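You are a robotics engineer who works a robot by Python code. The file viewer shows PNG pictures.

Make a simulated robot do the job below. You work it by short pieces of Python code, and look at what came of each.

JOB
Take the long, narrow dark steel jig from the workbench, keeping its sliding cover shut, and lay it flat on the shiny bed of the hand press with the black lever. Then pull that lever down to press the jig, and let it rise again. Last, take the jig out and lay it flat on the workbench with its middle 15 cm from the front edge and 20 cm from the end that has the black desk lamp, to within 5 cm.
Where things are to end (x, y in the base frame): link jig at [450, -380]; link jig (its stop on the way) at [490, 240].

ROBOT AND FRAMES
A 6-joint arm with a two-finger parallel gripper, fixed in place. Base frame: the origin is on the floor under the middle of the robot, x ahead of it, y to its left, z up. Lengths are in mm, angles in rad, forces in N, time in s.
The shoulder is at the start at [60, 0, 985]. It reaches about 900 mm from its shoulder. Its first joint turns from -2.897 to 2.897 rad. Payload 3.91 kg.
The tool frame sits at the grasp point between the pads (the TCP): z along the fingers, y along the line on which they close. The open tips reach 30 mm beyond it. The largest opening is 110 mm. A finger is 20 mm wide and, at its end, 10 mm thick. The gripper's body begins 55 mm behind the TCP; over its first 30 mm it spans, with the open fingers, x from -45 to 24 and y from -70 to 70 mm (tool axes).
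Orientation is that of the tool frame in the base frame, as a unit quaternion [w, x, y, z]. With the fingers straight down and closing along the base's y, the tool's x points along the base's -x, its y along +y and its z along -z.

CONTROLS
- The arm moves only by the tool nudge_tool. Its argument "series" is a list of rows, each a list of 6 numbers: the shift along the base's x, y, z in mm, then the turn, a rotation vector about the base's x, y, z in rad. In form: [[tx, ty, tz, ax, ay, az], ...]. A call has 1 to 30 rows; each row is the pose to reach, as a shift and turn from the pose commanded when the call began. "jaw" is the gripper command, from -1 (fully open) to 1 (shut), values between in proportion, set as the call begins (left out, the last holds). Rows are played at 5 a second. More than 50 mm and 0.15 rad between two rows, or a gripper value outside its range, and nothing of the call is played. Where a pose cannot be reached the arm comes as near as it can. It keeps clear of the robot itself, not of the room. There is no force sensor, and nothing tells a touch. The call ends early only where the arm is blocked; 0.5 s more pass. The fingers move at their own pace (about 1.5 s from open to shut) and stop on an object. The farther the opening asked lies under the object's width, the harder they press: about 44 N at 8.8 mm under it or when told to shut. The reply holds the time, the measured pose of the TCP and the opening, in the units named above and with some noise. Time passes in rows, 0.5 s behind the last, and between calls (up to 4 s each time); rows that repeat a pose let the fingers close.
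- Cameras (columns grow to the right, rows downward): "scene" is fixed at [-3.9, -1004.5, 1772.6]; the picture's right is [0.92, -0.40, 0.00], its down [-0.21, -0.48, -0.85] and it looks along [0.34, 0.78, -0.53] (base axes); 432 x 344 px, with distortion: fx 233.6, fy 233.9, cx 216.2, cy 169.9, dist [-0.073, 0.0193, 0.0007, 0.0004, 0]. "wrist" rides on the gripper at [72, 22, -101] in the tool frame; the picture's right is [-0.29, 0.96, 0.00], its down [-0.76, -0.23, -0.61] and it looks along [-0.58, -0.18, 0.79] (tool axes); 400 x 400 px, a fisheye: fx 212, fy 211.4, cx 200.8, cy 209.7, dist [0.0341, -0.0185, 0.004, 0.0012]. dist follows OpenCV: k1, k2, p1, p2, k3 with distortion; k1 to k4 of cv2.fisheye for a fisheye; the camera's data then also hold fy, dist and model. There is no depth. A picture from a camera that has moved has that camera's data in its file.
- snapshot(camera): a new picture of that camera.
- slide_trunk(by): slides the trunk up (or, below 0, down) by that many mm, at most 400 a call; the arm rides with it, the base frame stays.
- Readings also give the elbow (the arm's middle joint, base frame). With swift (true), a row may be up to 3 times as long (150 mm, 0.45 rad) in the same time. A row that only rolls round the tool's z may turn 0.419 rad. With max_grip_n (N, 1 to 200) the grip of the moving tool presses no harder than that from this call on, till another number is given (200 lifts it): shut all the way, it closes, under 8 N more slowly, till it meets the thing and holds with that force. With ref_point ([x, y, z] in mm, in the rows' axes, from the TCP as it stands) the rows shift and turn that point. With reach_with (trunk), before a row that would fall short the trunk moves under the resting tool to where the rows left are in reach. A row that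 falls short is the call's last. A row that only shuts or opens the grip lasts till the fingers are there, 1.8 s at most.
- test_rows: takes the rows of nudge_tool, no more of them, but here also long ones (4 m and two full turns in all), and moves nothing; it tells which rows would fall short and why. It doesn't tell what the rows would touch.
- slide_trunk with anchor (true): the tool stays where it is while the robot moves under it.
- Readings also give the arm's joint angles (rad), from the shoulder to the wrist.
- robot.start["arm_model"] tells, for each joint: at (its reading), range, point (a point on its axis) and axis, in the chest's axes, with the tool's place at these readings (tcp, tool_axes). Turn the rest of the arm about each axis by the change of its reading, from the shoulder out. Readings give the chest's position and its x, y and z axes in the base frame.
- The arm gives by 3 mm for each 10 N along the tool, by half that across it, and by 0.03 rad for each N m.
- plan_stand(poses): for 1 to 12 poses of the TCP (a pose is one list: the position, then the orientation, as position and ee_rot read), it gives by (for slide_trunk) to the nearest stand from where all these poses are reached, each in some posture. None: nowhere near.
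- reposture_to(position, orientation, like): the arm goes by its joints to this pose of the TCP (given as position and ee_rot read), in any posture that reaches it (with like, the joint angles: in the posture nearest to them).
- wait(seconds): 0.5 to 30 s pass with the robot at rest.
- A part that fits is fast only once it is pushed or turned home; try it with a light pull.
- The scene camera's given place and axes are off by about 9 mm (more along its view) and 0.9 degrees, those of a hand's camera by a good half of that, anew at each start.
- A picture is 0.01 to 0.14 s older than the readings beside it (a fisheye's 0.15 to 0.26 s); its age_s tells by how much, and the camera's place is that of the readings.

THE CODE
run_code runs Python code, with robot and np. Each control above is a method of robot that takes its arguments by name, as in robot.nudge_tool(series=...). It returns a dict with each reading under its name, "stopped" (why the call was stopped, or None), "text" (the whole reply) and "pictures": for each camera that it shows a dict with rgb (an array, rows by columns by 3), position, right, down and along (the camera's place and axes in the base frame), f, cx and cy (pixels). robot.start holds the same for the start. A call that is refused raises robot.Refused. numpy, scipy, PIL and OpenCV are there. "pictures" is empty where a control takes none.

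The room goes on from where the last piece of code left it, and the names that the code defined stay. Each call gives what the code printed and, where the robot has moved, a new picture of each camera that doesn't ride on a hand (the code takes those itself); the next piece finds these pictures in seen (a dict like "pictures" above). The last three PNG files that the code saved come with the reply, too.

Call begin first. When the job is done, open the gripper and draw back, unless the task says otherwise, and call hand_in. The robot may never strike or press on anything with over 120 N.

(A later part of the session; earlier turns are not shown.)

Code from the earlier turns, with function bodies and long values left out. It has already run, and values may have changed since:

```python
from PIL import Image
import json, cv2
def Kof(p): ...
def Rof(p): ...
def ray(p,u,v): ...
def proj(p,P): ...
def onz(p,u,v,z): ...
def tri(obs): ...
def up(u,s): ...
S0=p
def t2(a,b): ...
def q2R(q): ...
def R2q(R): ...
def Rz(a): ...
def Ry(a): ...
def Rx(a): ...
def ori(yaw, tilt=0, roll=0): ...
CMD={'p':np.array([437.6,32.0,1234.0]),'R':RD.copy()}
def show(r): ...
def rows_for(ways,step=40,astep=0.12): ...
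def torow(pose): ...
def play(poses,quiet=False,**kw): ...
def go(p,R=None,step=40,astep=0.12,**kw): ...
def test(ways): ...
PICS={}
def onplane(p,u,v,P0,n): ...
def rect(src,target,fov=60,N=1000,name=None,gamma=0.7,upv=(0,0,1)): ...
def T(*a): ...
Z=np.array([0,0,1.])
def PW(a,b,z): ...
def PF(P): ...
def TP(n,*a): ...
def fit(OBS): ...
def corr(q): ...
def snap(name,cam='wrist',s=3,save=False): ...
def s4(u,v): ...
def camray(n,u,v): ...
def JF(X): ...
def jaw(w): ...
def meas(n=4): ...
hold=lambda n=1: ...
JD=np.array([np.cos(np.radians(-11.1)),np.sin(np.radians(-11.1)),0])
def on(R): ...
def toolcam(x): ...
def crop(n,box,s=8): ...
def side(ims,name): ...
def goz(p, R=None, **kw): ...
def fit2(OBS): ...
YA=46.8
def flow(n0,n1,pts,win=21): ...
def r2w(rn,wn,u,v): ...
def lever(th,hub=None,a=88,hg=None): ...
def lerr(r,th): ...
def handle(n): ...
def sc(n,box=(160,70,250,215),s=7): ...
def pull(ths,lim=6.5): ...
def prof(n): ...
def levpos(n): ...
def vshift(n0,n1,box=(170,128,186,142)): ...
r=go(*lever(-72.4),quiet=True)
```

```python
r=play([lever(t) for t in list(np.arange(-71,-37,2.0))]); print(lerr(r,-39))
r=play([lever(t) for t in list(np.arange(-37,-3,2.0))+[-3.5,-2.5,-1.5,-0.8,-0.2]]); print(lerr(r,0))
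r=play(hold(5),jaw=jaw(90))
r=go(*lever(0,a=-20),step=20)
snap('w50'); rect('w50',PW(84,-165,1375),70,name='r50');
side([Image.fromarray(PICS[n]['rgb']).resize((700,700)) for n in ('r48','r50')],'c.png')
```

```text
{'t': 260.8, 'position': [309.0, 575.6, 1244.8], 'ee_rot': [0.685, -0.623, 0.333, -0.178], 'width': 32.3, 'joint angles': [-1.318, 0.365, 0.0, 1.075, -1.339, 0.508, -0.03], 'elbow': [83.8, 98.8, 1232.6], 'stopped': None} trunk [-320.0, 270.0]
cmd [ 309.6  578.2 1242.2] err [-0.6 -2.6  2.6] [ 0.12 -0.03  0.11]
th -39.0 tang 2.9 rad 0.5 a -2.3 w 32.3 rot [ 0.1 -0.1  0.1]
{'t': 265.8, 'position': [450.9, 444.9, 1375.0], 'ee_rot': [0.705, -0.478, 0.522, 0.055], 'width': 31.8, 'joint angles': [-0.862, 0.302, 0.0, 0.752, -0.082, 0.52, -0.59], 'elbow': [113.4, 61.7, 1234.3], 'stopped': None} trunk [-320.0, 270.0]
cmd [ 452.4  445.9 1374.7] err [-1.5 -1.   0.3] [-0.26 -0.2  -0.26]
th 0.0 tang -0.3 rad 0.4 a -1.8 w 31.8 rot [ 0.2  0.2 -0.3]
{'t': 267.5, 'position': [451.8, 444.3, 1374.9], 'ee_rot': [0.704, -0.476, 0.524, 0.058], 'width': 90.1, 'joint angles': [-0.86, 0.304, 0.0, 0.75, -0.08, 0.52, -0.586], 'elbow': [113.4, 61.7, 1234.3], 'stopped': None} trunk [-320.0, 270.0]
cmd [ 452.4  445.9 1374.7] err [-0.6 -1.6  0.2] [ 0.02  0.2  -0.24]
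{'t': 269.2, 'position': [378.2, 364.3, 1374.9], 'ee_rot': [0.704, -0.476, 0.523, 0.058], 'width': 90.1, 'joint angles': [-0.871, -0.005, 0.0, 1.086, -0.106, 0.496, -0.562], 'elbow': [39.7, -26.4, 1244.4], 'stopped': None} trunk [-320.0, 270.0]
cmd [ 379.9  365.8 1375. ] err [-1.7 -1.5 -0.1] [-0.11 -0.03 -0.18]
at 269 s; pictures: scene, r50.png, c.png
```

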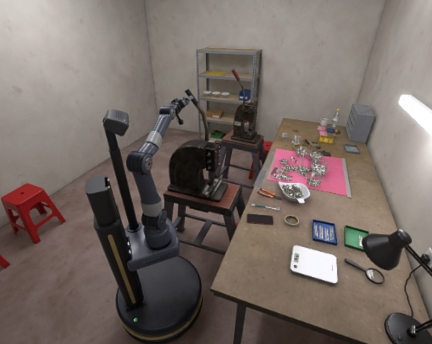

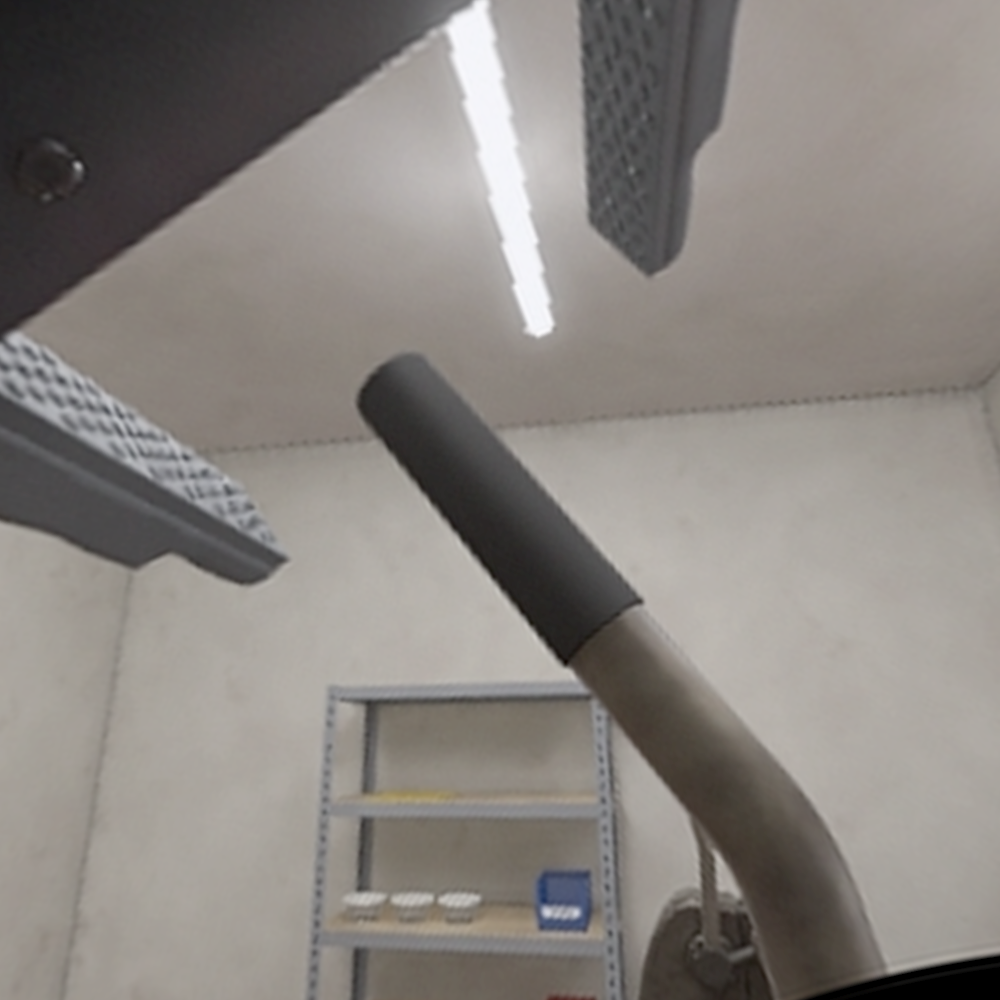

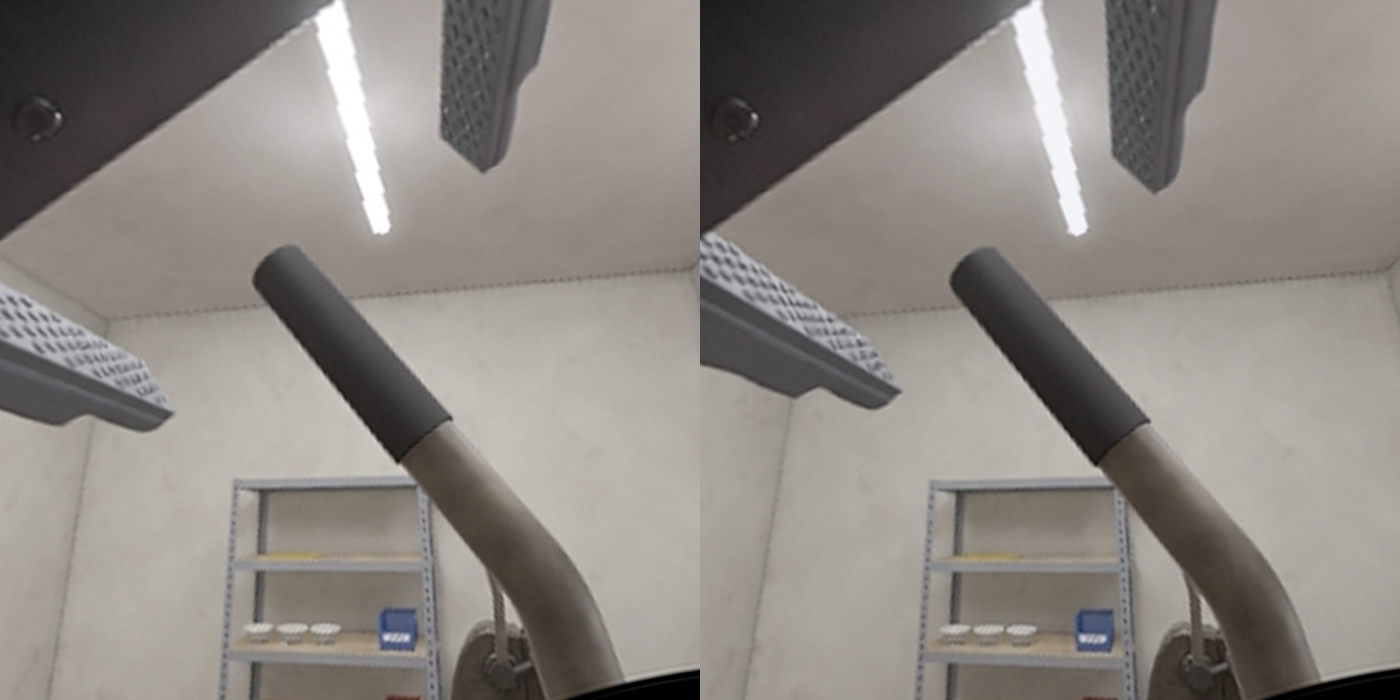

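```python
r=play(rows_for([(PW(-150,50,1370),ori(47.2,85,-10)),((470,-20,1150),ori(YA,50))]))
r=robot.slide_trunk(by=-115,anchor=True); show(r)
r=play(rows_for([(PW(-220,80,950),ori(YA,35)),(PW(-190,0,880),ori(YA,35)),(PW(-150,-5,855),ori(YA,35))]),jaw=-1)
snap('w51'); rect('w51',PW(-50,-5,785),55,name='r51',gamma=0.6);
side([Image.fromarray(PICS[n]['rgb']).resize((800,800)) for n in ('r46','r51')],'c.png')
```

```text
{'t': 272.9, 'position': [469.1, -21.1, 1150.8], 'ee_rot': [0.386, -0.361, 0.832, 0.169], 'width': 90.1, 'joint angles': [0.424, 0.073, 0.0, 1.297, 0.819, 1.459, -1.203], 'elbow': [59.3, 1.5, 1244.4], 'stopped': None} trunk [-320.0, 270.0]
cmd [ 470.  -20. 1150.] err [-0.9 -1.1  0.8] [-0.02  0.21  0.18]
{'t': 275.2, 'position': [469.3, -20.6, 1152.8], 'ee_rot': [0.387, -0.36, 0.832, 0.17], 'width': 90.1, 'joint angles': [0.426, 0.169, 0.0, 0.834, 0.822, 1.71, -0.935], 'elbow': [90.5, -12.9, 1128.9], 'stopped': None} trunk [-205.0, 385.0]
{'t': 277.9, 'position': [409.4, 160.3, 855.5], 'ee_rot': [0.275, -0.379, 0.875, 0.121], 'width': 109.9, 'joint angles': [-0.265, -0.033, 0.0, 1.827, 0.414, 0.853, -0.745], 'elbow': [18.1, -11.8, 1126.4], 'stopped': None} trunk [-205.0, 385.0]
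cmd [409.4 161.3 855. ] err [-0.  -1.   0.5] [0.11 0.15 0.1 ]
at 278 s; pictures: scene, r51.png, c.png
```

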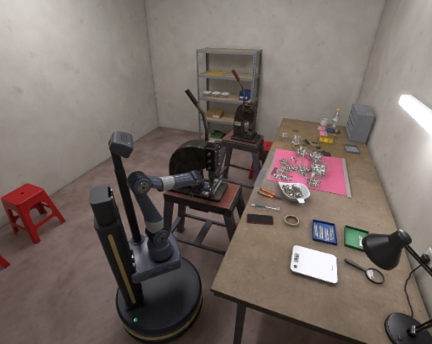

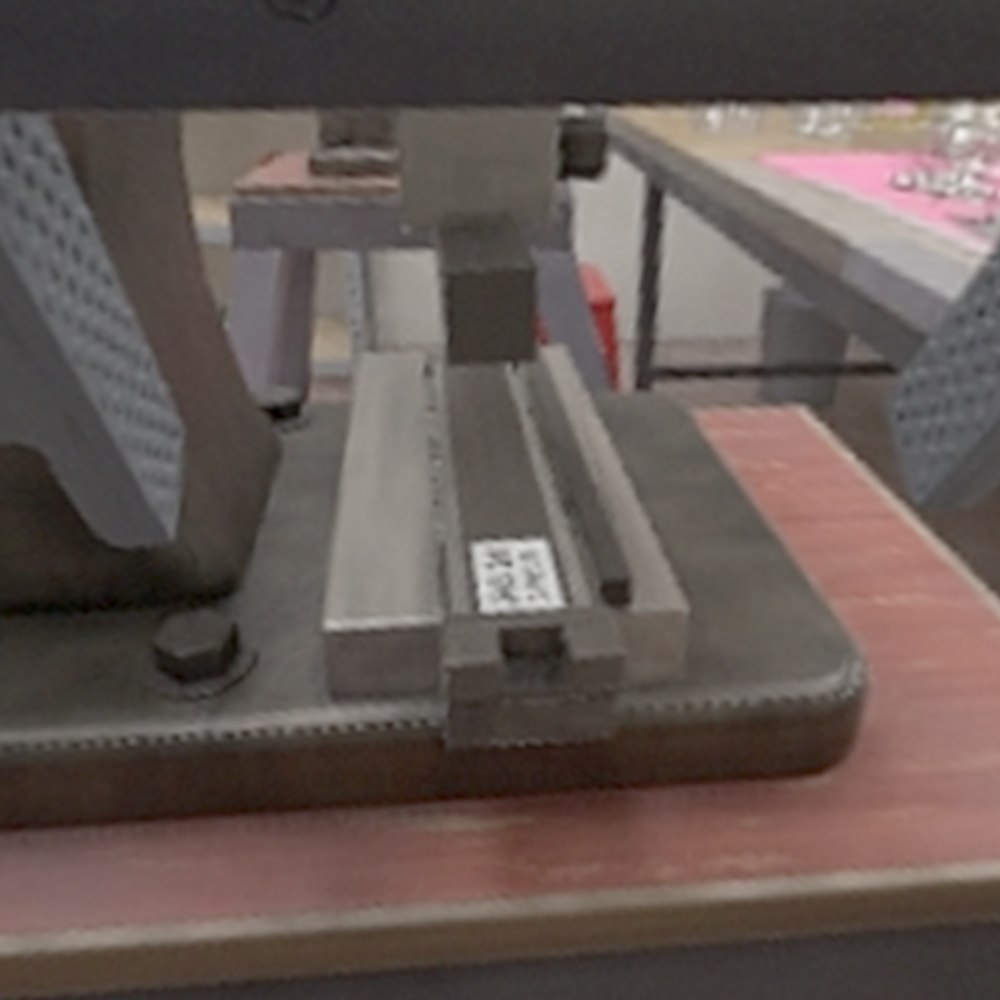

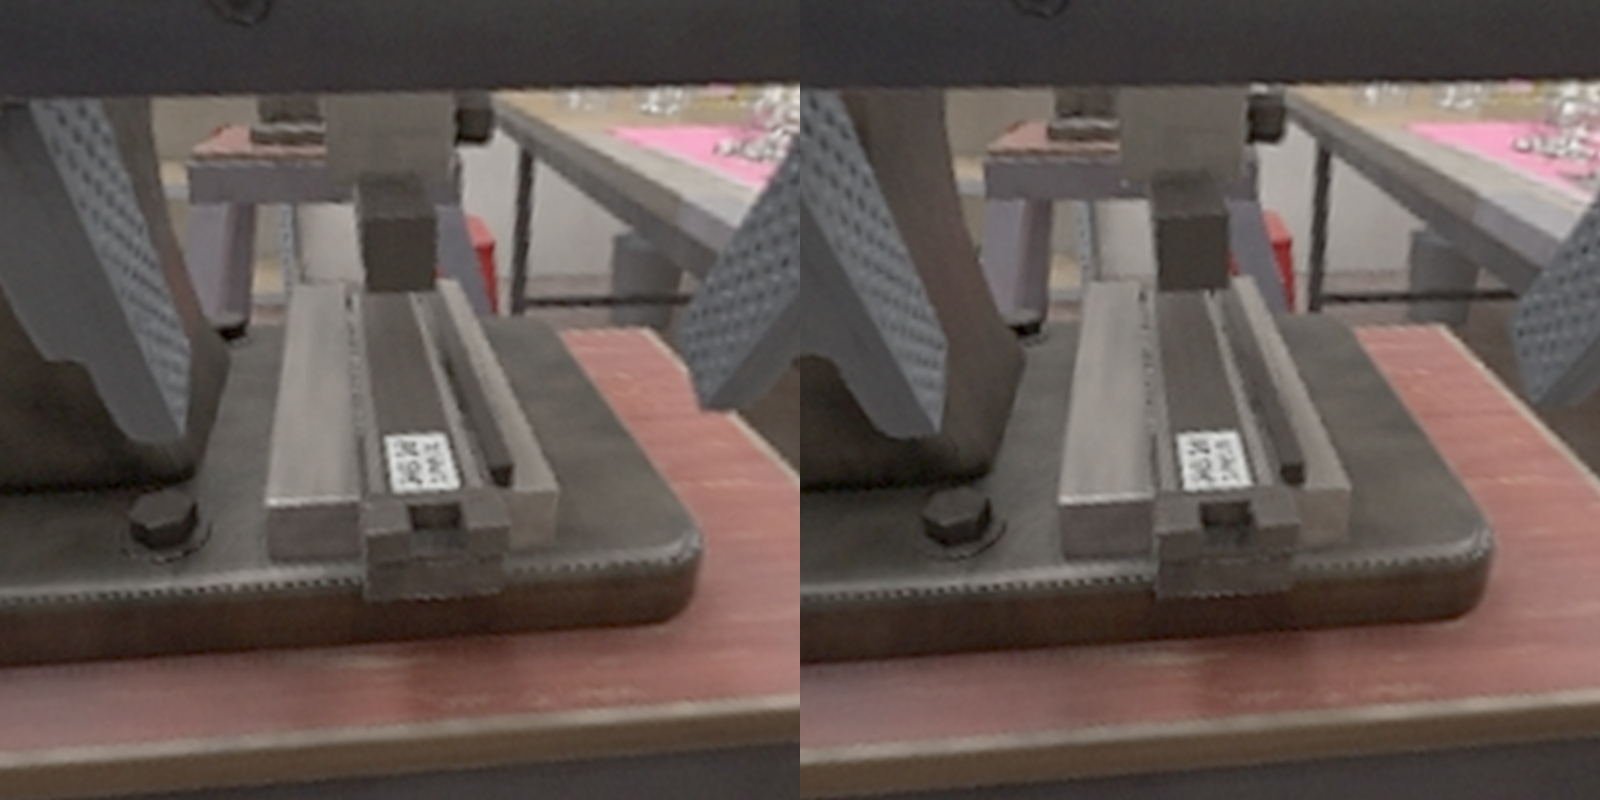

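```python
R20=ori(YA,20); tz=R20[:,2]
r=go(PW(-113.5,-5,805)-tz*40,R20,step=12,jaw=jaw(48))
r=play(hold(3))
r=go(PW(-113.5,-5,804.8),None,step=8)
snap('w52')
r=play(hold(6),jaw=1)
snap('w53')
r=go(PW(-145,-18,805.0),None,step=4)
snap('w54')
side([crop(n,(140,115,280,275),4) for n in ('w52','w53','w54')],'c.png')
rect('w54',PW(-70,-10,780),70,name='r54',gamma=0.6);
```

```text
{'t': 278.8, 'position': [424.9, 176.6, 843.1], 'ee_rot': [0.16, -0.391, 0.904, 0.068], 'width': 47.7, 'joint angles': [-0.377, 0.126, 0.0, 1.639, 0.166, 1.063, -0.497], 'elbow': [74.3, 6.3, 1127.8], 'stopped': None} trunk [-205.0, 385.0]
cmd [424.8 178.1 842.6] err [ 0.1 -1.5  0.5] [-0.07 -0.1  -0.04]
{'t': 279.5, 'position': [424.7, 176.4, 843.2], 'ee_rot': [0.161, -0.391, 0.904, 0.069], 'width': 47.7, 'joint angles': [-0.377, 0.124, 0.0, 1.641, 0.168, 1.061, -0.499], 'elbow': [73.8, 6.8, 1129.8], 'stopped': None} trunk [-205.0, 385.0]
cmd [424.8 178.1 842.6] err [-0.1 -1.7  0.6] [ 0.08 -0.16 -0.03]
{'t': 281.0, 'position': [432.9, 187.2, 805.2], 'ee_rot': [0.16, -0.391, 0.904, 0.069], 'width': 47.7, 'joint angles': [-0.396, 0.192, 0.0, 1.684, 0.173, 0.949, -0.499], 'elbow': [97.6, 16.4, 1128.0], 'stopped': None} trunk [-205.0, 385.0]
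cmd [434.2 188.1 804.8] err [-1.3 -0.9  0.4] [ 0.03 -0.06 -0.02]
{'t': 282.8, 'position': [434.6, 188.1, 804.3], 'ee_rot': [0.159, -0.392, 0.904, 0.068], 'width': 31.9, 'joint angles': [-0.394, 0.195, 0.0, 1.681, 0.173, 0.951, -0.503], 'elbow': [97.0, 16.8, 1128.4], 'stopped': None} trunk [-205.0, 385.0]
cmd [434.2 188.1 804.8] err [ 0.4 -0.  -0.5] [-0.13 -0.01  0.07]
{'t': 285.0, 'position': [401.8, 172.7, 805.4], 'ee_rot': [0.159, -0.391, 0.904, 0.068], 'width': 31.9, 'joint angles': [-0.391, 0.103, 0.0, 1.78, 0.173, 0.946, -0.504], 'elbow': [67.2, 3.2, 1130.2], 'stopped': None} trunk [-205.0, 385.0]
cmd [403.3 173.8 805. ] err [-1.5 -1.1  0.4] [-0.12 -0.   -0.03]
at 285 s; pictures: scene, c.png, r54.png
```

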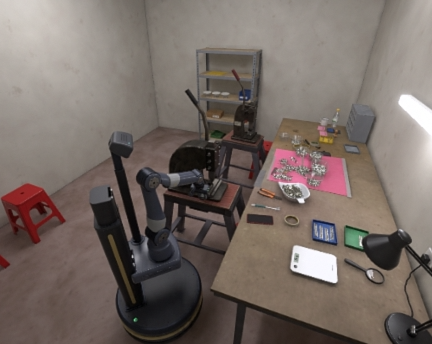

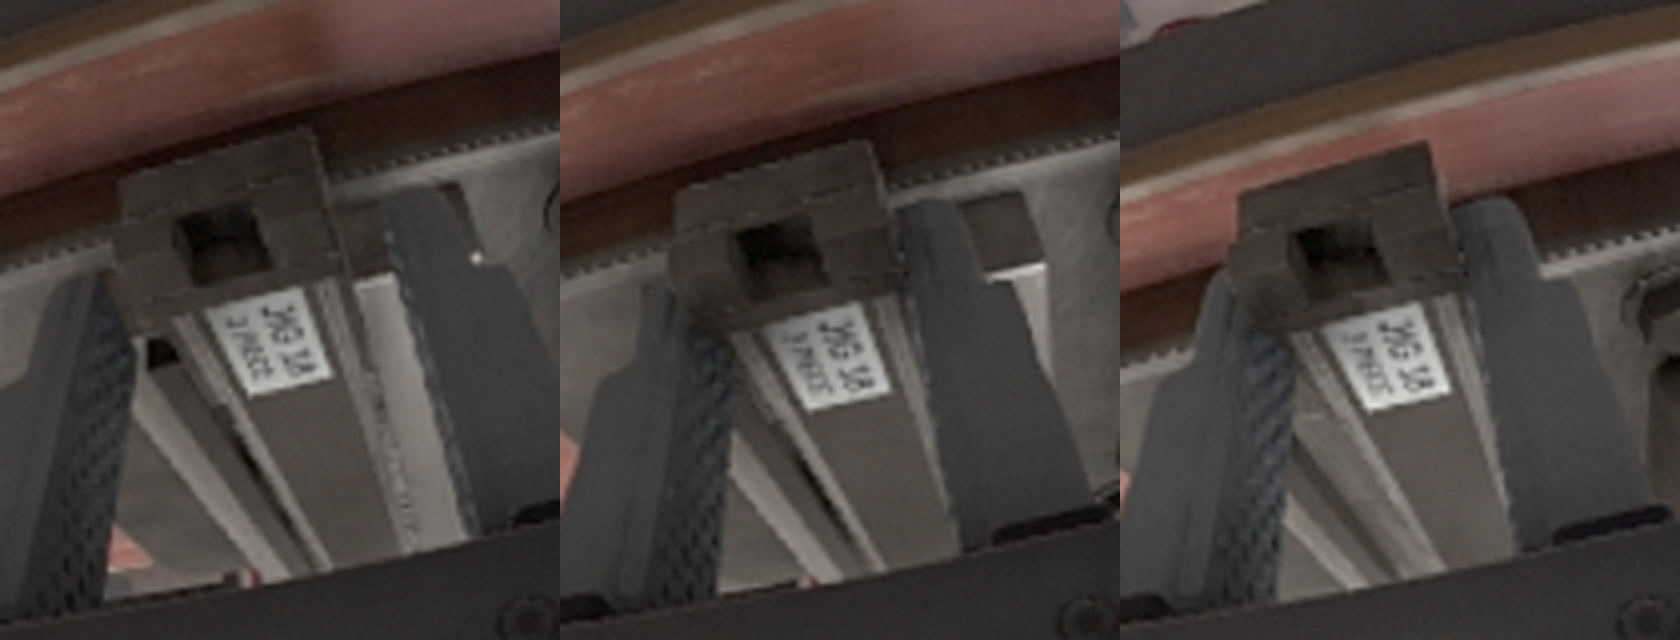

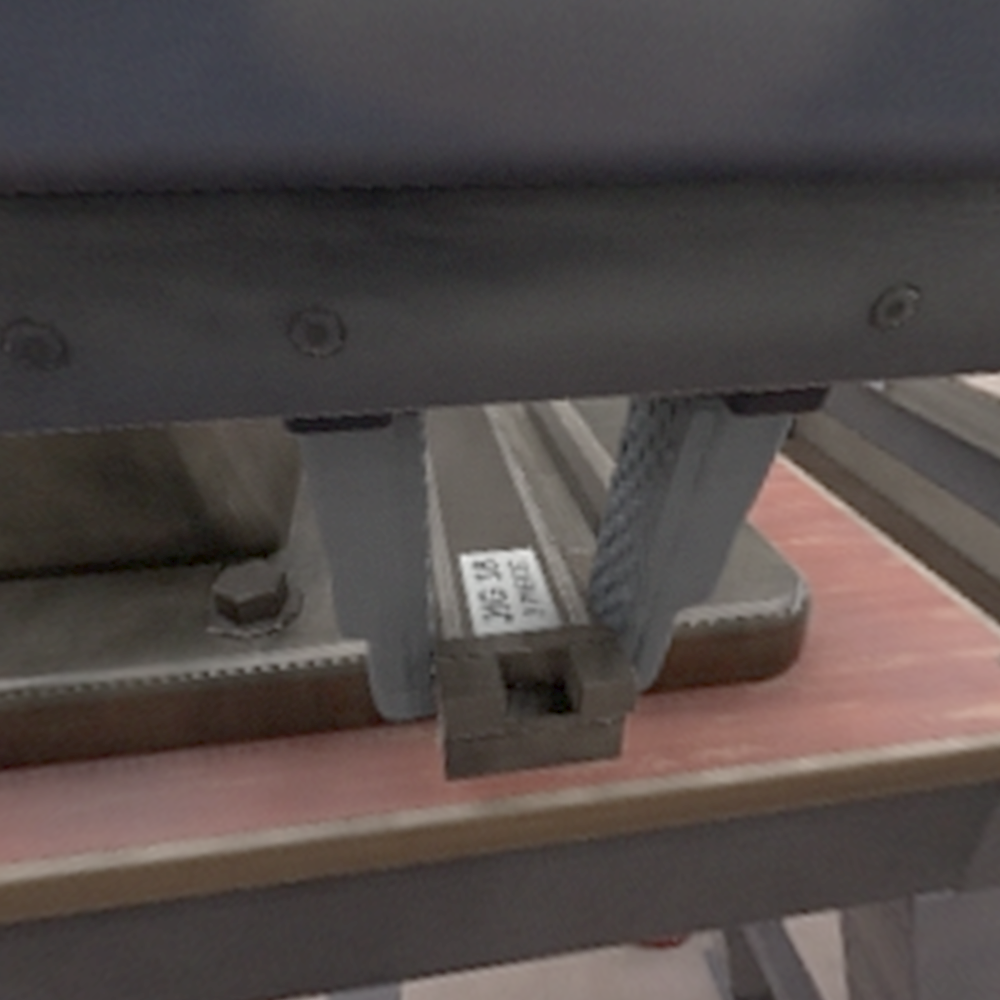

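```python
r=play(hold(3),jaw=jaw(39))
r=go(CMD['p']+Z*27,None,step=10)
r=go(PW(-85,-18,805)-tz*29,None,step=12)
r=go(PW(-85,-18,804.8),None,step=6)
snap('w55')
rect('w55',PW(-90,-10,780),70,name='r55',gamma=0.6);
side([crop(n,(105,45,255,265),4) for n in ('w42','w55')],'c.png')
```

```text
{'t': 285.9, 'position': [402.7, 173.7, 806.3], 'ee_rot': [0.159, -0.391, 0.904, 0.067], 'width': 39.0, 'joint angles': [-0.393, 0.103, 0.0, 1.777, 0.171, 0.949, -0.501], 'elbow': [67.2, 3.2, 1130.2], 'stopped': None} trunk [-205.0, 385.0]
cmd [403.3 173.8 805. ] err [-0.6 -0.1  1.3] [-0.22 -0.05 -0.05]
{'t': 286.9, 'position': [402.0, 172.6, 833.6], 'ee_rot': [0.159, -0.392, 0.904, 0.067], 'width': 39.0, 'joint angles': [-0.391, 0.075, 0.0, 1.719, 0.162, 1.033, -0.487], 'elbow': [57.1, -4.2, 1131.7], 'stopped': None} trunk [-205.0, 385.0]
cmd [403.3 173.8 832. ] err [-1.3 -1.2  1.6] [-0.24 -0.05  0.05]
{'t': 288.9, 'position': [436.3, 208.9, 832.9], 'ee_rot': [0.158, -0.391, 0.904, 0.067], 'width': 39.0, 'joint angles': [-0.449, 0.199, 0.0, 1.59, 0.141, 1.033, -0.421], 'elbow': [98.4, 18.2, 1129.5], 'stopped': None} trunk [-205.0, 385.0]
cmd [437.3 210.6 832.3] err [-1.  -1.7  0.6] [-0.26  0.06 -0.05]
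{'t': 290.3, 'position': [442.0, 216.1, 804.9], 'ee_rot': [0.157, -0.39, 0.905, 0.067], 'width': 39.0, 'joint angles': [-0.457, 0.248, 0.0, 1.618, 0.145, 0.955, -0.424], 'elbow': [113.0, 26.3, 1126.5], 'stopped': None} trunk [-205.0, 385.0]
cmd [444.  217.9 804.8] err [-2.  -1.8  0.1] [-0.3   0.19 -0.19]
at 290 s; pictures: scene, r55.png, c.png
```

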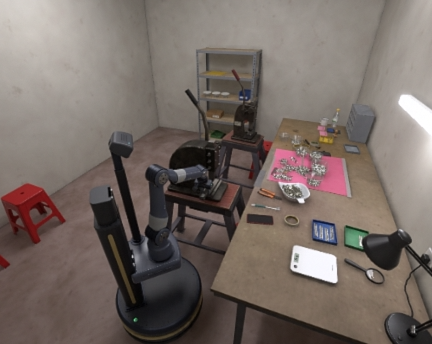

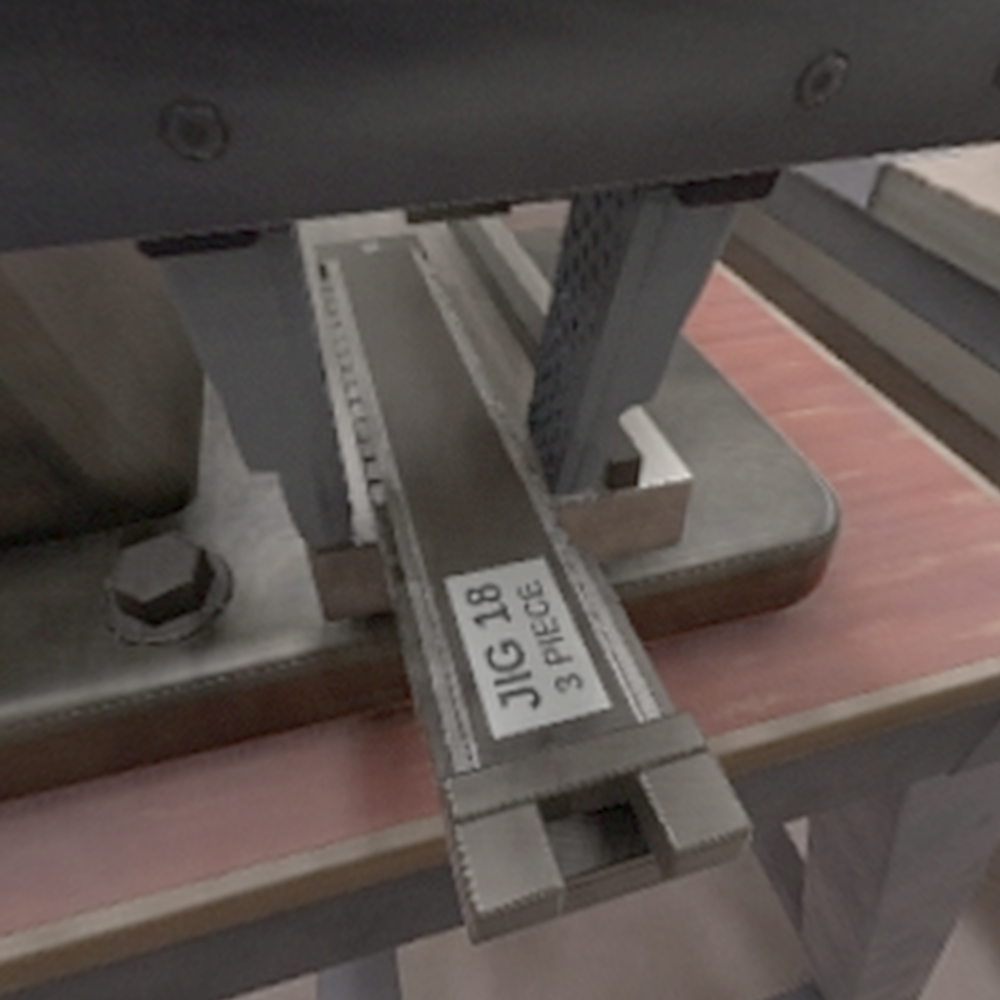

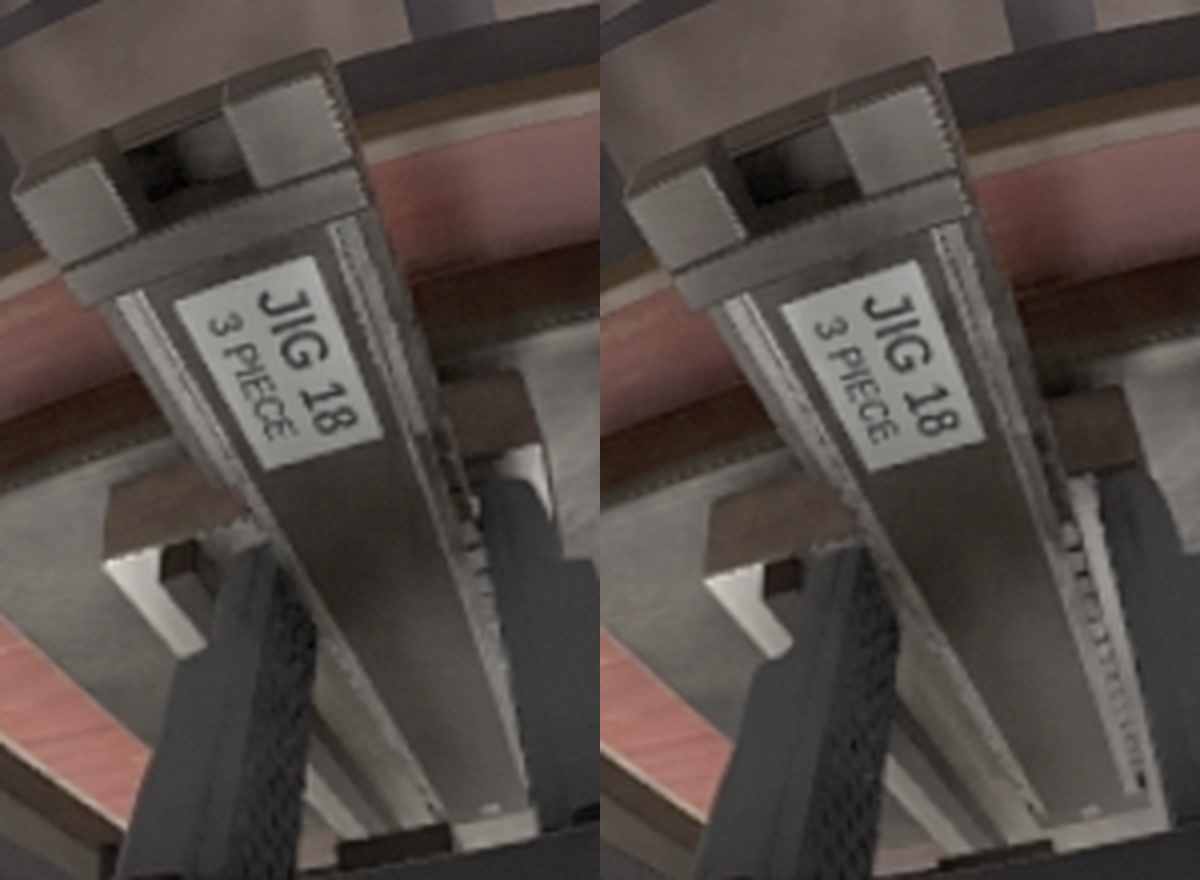

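```python
r=play(hold(6),jaw=1)
zgrip=r['position'][2]
snap('w56')
r=go(PW(-88,-18,815),None,step=4)
snap('w57'); robot.wait(seconds=3); snap('w58')
fp=[(170,130),(175,150),(152,84)]
print(flow('w56','w57',fp),flow('w56','w58',fp),flow('w38','w58',fp))
side([crop(n,(105,45,255,265),4) for n in ('w56','w58')],'c.png')
```

```text
{'t': 291.9, 'position': [442.2, 216.4, 805.2], 'ee_rot': [0.16, -0.391, 0.904, 0.069], 'width': 31.9, 'joint angles': [-0.456, 0.248, 0.0, 1.62, 0.15, 0.949, -0.429], 'elbow': [113.9, 29.4, 1126.0], 'stopped': None} trunk [-205.0, 385.0]
cmd [444.  217.9 804.8] err [-1.8 -1.5  0.4] [ 0.03 -0.06 -0.02]
{'t': 293.0, 'position': [441.5, 213.2, 815.7], 'ee_rot': [0.158, -0.391, 0.904, 0.069], 'width': 31.9, 'joint angles': [-0.45, 0.232, 0.0, 1.604, 0.147, 0.988, -0.428], 'elbow': [108.4, 24.4, 1127.4], 'stopped': None} trunk [-205.0, 385.0]
cmd [442.  215.7 815. ] err [-0.5 -2.5  0.7] [-0.06  0.15 -0.01]
[[-0.03999999910593033, -0.03999999910593033], [-0.029999999329447746, -0.05999999865889549], [-0.019999999552965164, 0.10999999940395355]] [[-0.029999999329447746, -0.029999999329447746], [-0.019999999552965164, -0.05000000074505806], [0.07999999821186066, 0.10000000149011612]] [[1.0800000429153442, 1.6200000047683716], [0.7300000190734863, 1.649999976158142], [-10.680000305175781, 9.539999961853027]]
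at 296 s; pictures: scene, c.png
```

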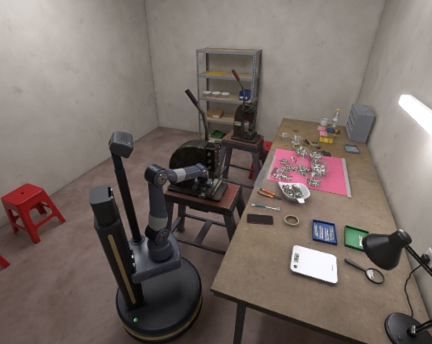

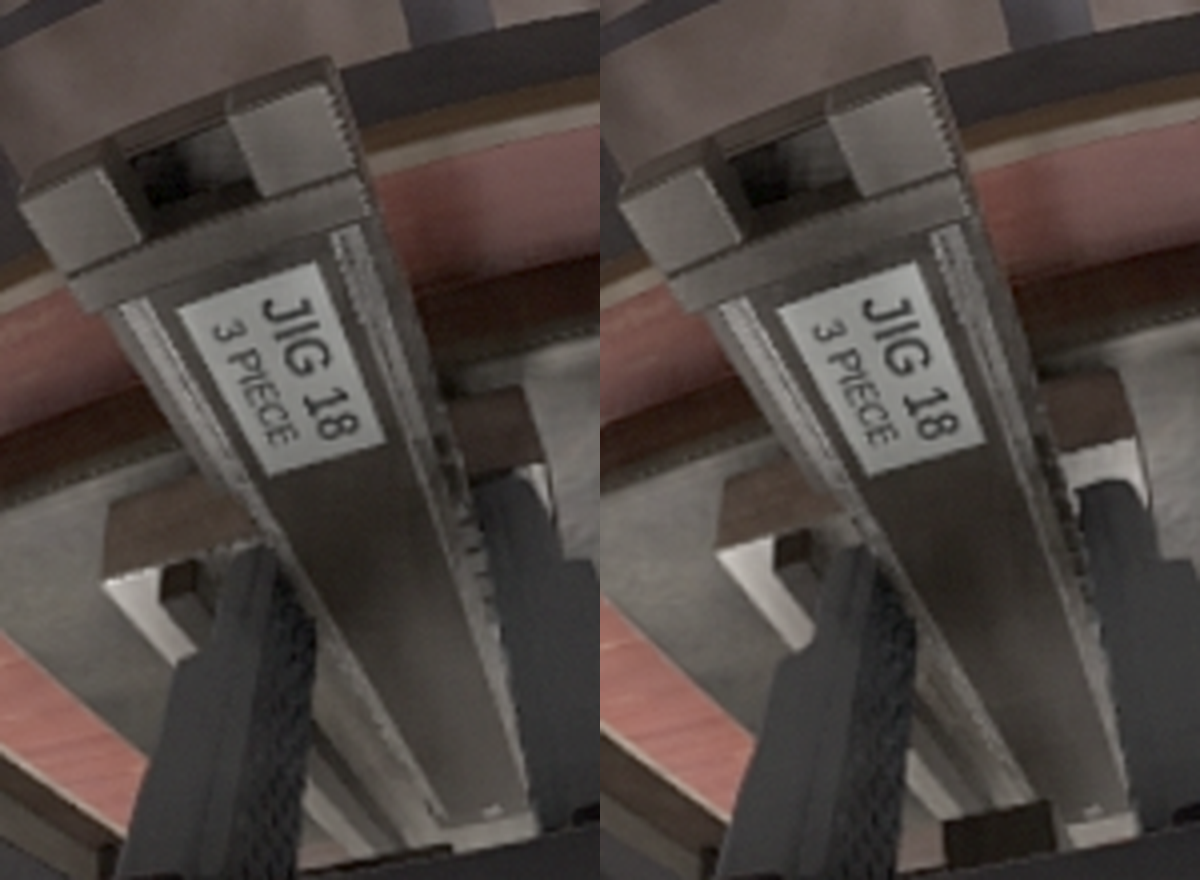

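```python
r=play(rows_for([(PW(-130,-17,817),None),(PW(-225,-16,820),None)],step=14))
r=go(PW(-225,-15,880),None,step=20)
r=robot.slide_trunk(by=130,anchor=True); show(r)
FC=np.array([457,-383,0.]); G=FC-JD*19.5
ws=[((420,-150,900),ori(15,20)),(G+Z*860,ori(-11.1,20)),(G+Z*800,None)]
r=play(rows_for(ws,step=22,astep=0.07))
snap('w59',save=True); print(flow('w58','w59',fp[:2]))
```

```text
{'t': 298.7, 'position': [348.8, 111.5, 822.4], 'ee_rot': [0.158, -0.391, 0.904, 0.069], 'width': 31.9, 'joint angles': [-0.243, -0.112, 0.0, 1.922, 0.215, 1.051, -0.654], 'elbow': [-5.7, -17.5, 1124.3], 'stopped': None} trunk [-205.0, 385.0]
cmd [350.4 113.8 820. ] err [-1.6 -2.3  2.4] [-0.06  0.15 -0.01]
{'t': 300.6, 'position': [350.7, 110.9, 880.0], 'ee_rot': [0.158, -0.391, 0.904, 0.069], 'width': 31.9, 'joint angles': [-0.241, -0.148, 0.0, 1.77, 0.197, 1.236, -0.614], 'elbow': [-18.8, -18.5, 1122.4], 'stopped': None} trunk [-205.0, 385.0]
cmd [351.1 113.1 880. ] err [-0.4 -2.2  0. ] [-0.06  0.15 -0.01]
{'t': 303.1, 'position': [349.8, 109.8, 880.0], 'ee_rot': [0.158, -0.391, 0.904, 0.069], 'width': 31.9, 'joint angles': [-0.239, -0.003, 0.0, 2.068, 0.262, 0.803, -0.733], 'elbow': [30.0, -8.1, 1257.0], 'stopped': None} trunk [-335.0, 255.0]
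{'t': 309.4, 'position': [438.4, -380.6, 800.2], 'ee_rot': [0.173, 0.093, 0.98, -0.013], 'width': 31.9, 'joint angles': [0.876, 0.691, 0.0, 1.428, 0.321, 0.778, -0.888], 'elbow': [193.9, -162.1, 1193.1], 'stopped': None} trunk [-335.0, 255.0]
cmd [ 437.9 -379.2  800. ] err [ 0.5 -1.4  0.2] [ 0.38 -0.06  0.33]
[[-0.33000001311302185, -0.019999999552965164], [-0.07000000029802322, -0.4099999964237213]]
at 309 s; pictures: scene, w59.png
```

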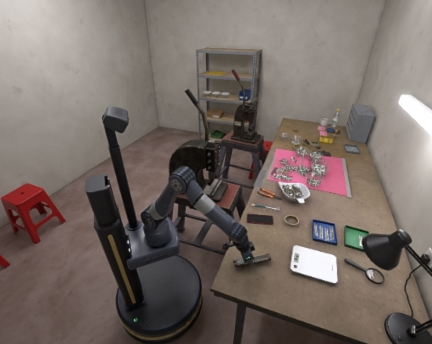

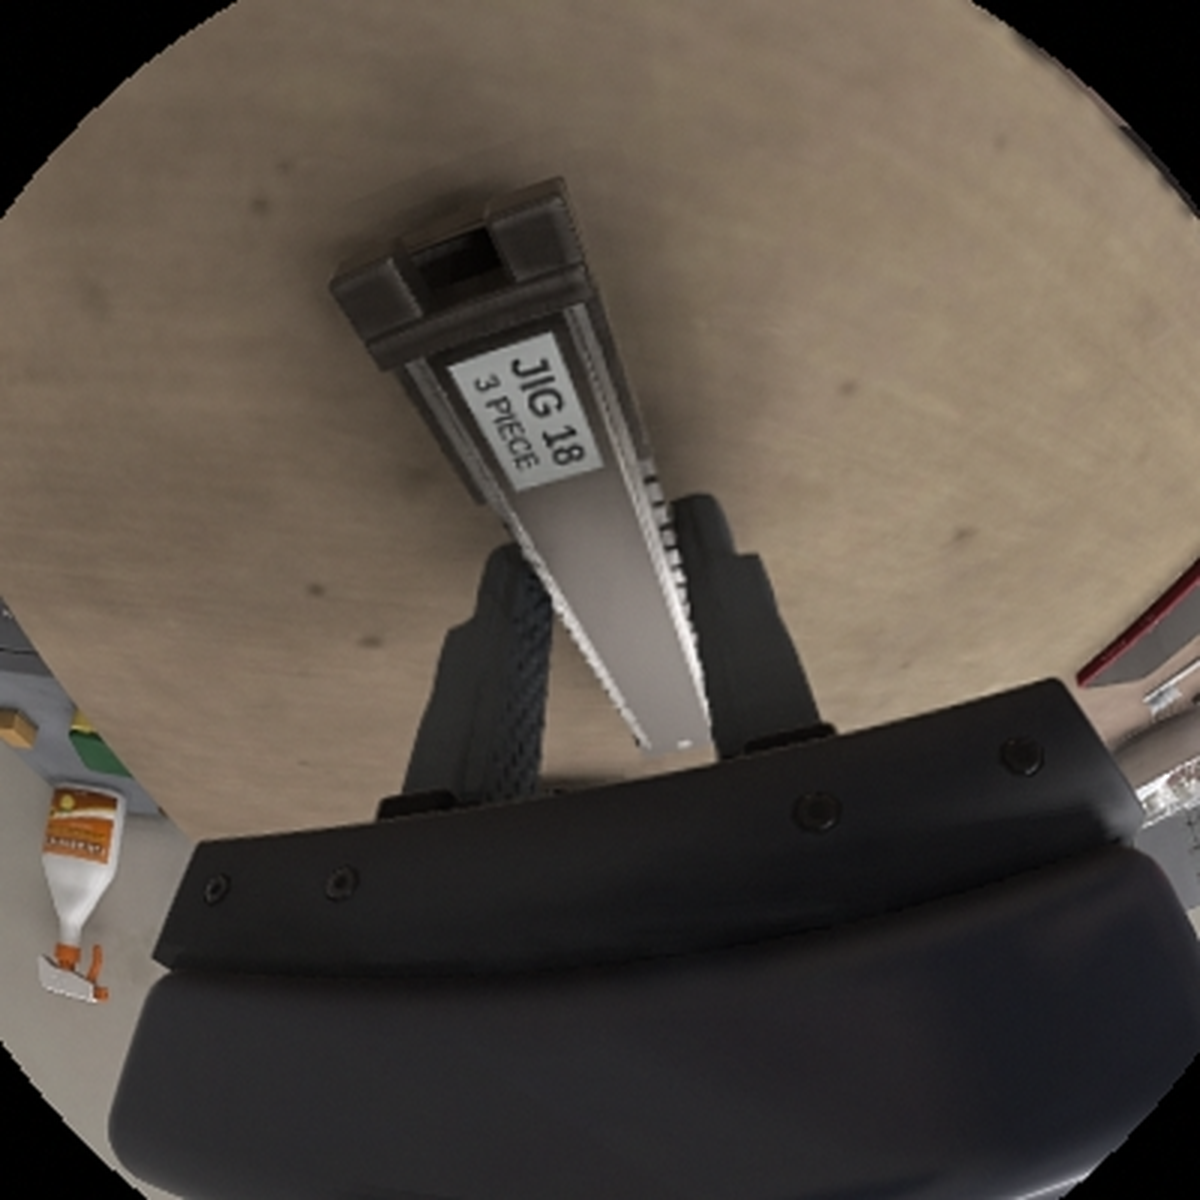

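```python
r=go(G+Z*788,None,step=5)
r=go(G+Z*782.5,None,step=2)
r=play(hold(4),jaw=jaw(70))
r=go(CMD['p']-CMD['R'][:,2]*60,None,step=15)
r=go((470,-410,930),ori(-11.1,0),jaw=-1)
r=play(hold(3))
snap('w60',save=True); rect('w60',(420,-400,750),90,name='r60',upv=JD);
```

```text
{'t': 310.4, 'position': [437.2, -382.4, 789.2], 'ee_rot': [0.173, 0.093, 0.98, -0.013], 'width': 31.9, 'joint angles': [0.876, 0.712, 0.0, 1.433, 0.33, 0.752, -0.901], 'elbow': [195.1, -164.8, 1189.6], 'stopped': None} trunk [-335.0, 255.0]
cmd [ 437.9 -379.2  788. ] err [-0.7 -3.2  1.2] [ 0.38 -0.06  0.33]
{'t': 311.3, 'position': [438.2, -381.7, 784.3], 'ee_rot': [0.173, 0.093, 0.98, -0.013], 'width': 31.9, 'joint angles': [0.876, 0.719, 0.0, 1.44, 0.335, 0.742, -0.906], 'elbow': [196.7, -165.3, 1188.3], 'stopped': None} trunk [-335.0, 255.0]
cmd [ 437.9 -379.2  782.5] err [ 0.3 -2.5  1.8] [ 0.38 -0.06  0.33]
{'t': 312.9, 'position': [437.9, -381.8, 784.4], 'ee_rot': [0.172, 0.097, 0.98, -0.017], 'width': 69.9, 'joint angles': [0.873, 0.717, 0.0, 1.44, 0.325, 0.737, -0.892], 'elbow': [202.1, -166.3, 1191.2], 'stopped': None} trunk [-335.0, 255.0]
cmd [ 437.9 -379.2  782.5] err [ 0.  -2.6  1.9] [ 0.02  0.09 -0.2 ]
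{'t': 314.2, 'position': [418.1, -376.4, 838.9], 'ee_rot': [0.172, 0.097, 0.98, -0.017], 'width': 69.9, 'joint angles': [0.899, 0.593, 0.0, 1.45, 0.297, 0.852, -0.873], 'elbow': [170.2, -139.4, 1215.3], 'stopped': None} trunk [-335.0, 255.0]
cmd [ 417.7 -375.3  838.9] err [ 0.4 -1.1  0. ] [ 0.02  0.09 -0.2 ]
{'t': 315.4, 'position': [468.5, -411.5, 932.3], 'ee_rot': [-0.002, 0.098, 0.995, 0.0], 'width': 109.9, 'joint angles': [0.789, 0.813, 0.0, 0.756, -0.002, 1.574, -0.593], 'elbow': [230.1, -173.8, 1170.0], 'stopped': None} trunk [-335.0, 255.0]
cmd [ 470. -410.  930.] err [-1.5 -1.5  2.3] [ 0.02  0.23 -0.15]
{'t': 316.1, 'position': [468.6, -411.4, 932.2], 'ee_rot': [-0.001, 0.098, 0.995, 0.0], 'width': 109.9, 'joint angles': [0.789, 0.812, 0.0, 0.757, 0.0, 1.573, -0.595], 'elbow': [230.1, -173.8, 1170.0], 'stopped': None} trunk [-335.0, 255.0]
cmd [ 470. -410.  930.] err [-1.4 -1.4  2.2] [ 0.01  0.11 -0.15]
at 316 s; pictures: scene, w60.png, r60.png
```

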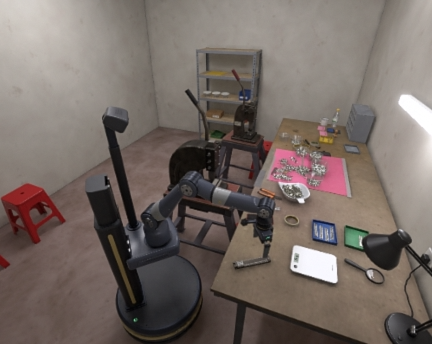

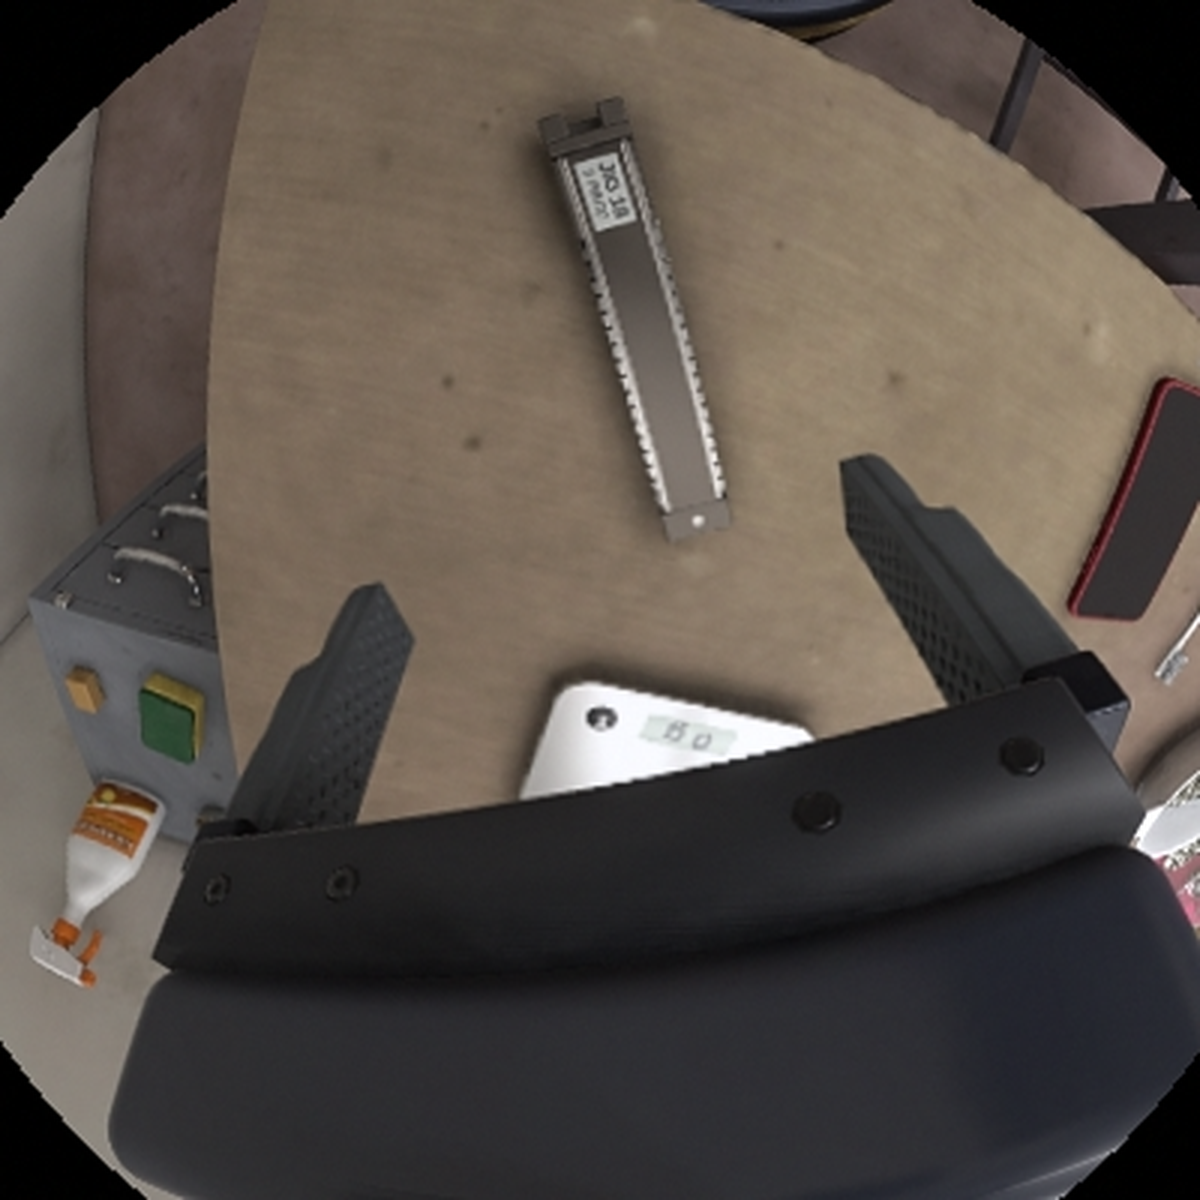

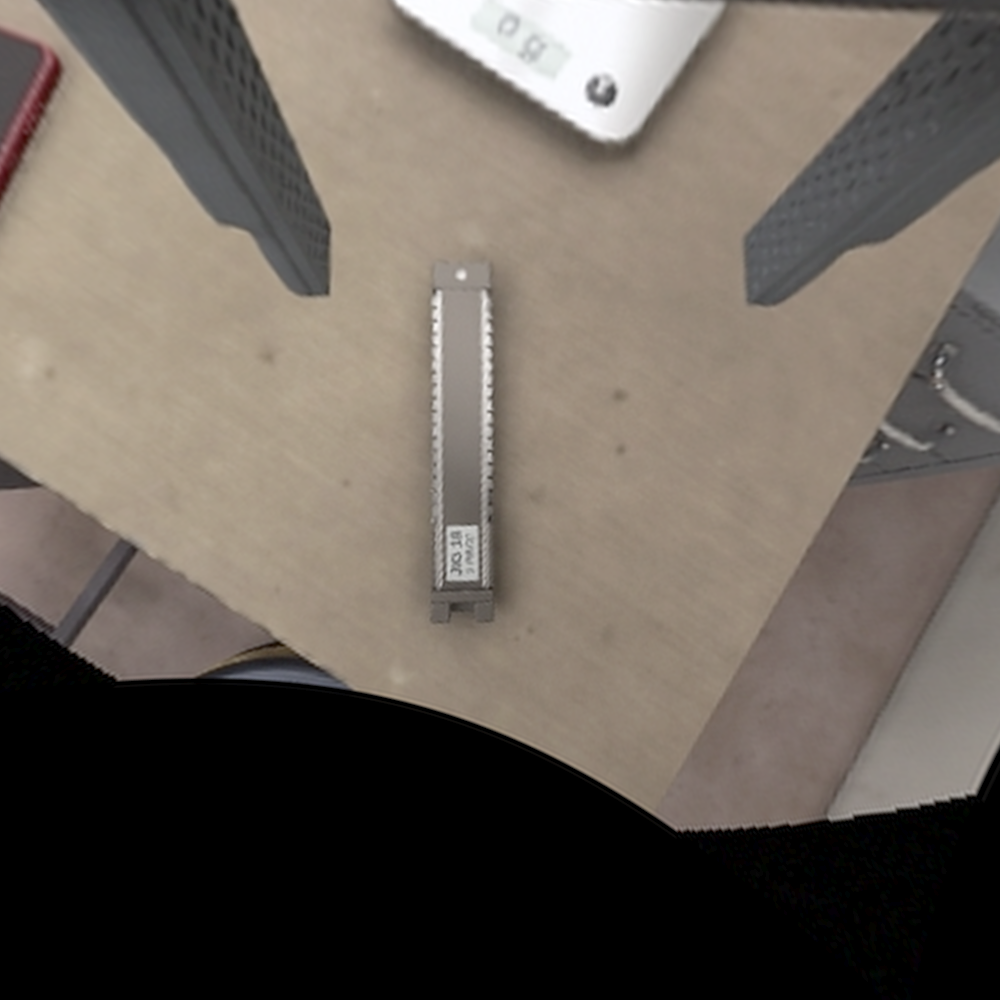

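```python
q=PICS['r60']
e1=onz(q,461,262,765);e2=onz(q,462,621,773.5);u=(e2-e1)[:2];L=np.linalg.norm(u);mid=e1[:2]+u/L*95
print('length with tab',L.round(1),'middle',mid.round(1))
def dist(a,b):
    a=onz(q,*a,750.6)[:2];b=onz(q,*b,750.6)[:2];d=(b-a)/np.linalg.norm(b-a);v=mid-a;return abs(d[0]*v[1]-d[1]*v[0]).round(1)
print('front',dist((40,485),(345,685)),'end',dist((660,810),(900,405)))
print('cover end',np.linalg.norm((onz(q,461,290,768.5)-e1)[:2]).round(1))
r=go((430,-250,1100),ori(0,0))
robot.wait(seconds=2)
sc('sF')
side([Image.fromarray(x['rgb']).resize((864,688),Image.LANCZOS) for x in (S0,PICS['sF'])],'c.png')
```

```text
length with tab 194.8 middle [ 459.4 -385.9]
front 148.6 end 206.6
cover end 17.9
{'t': 318.4, 'position': [429.0, -253.3, 1101.3], 'ee_rot': [0.002, 0.002, 1.0, 0.002], 'width': 109.9, 'joint angles': [0.604, 0.405, 0.0, 0.885, 0.005, 1.852, -0.6], 'elbow': [155.9, -66.3, 1242.6], 'stopped': None} trunk [-335.0, 255.0]
cmd [ 430. -250. 1100.] err [-1.  -3.3  1.3] [ 0.23 -0.23 -0.23]
at 320 s; pictures: scene, c.png
```

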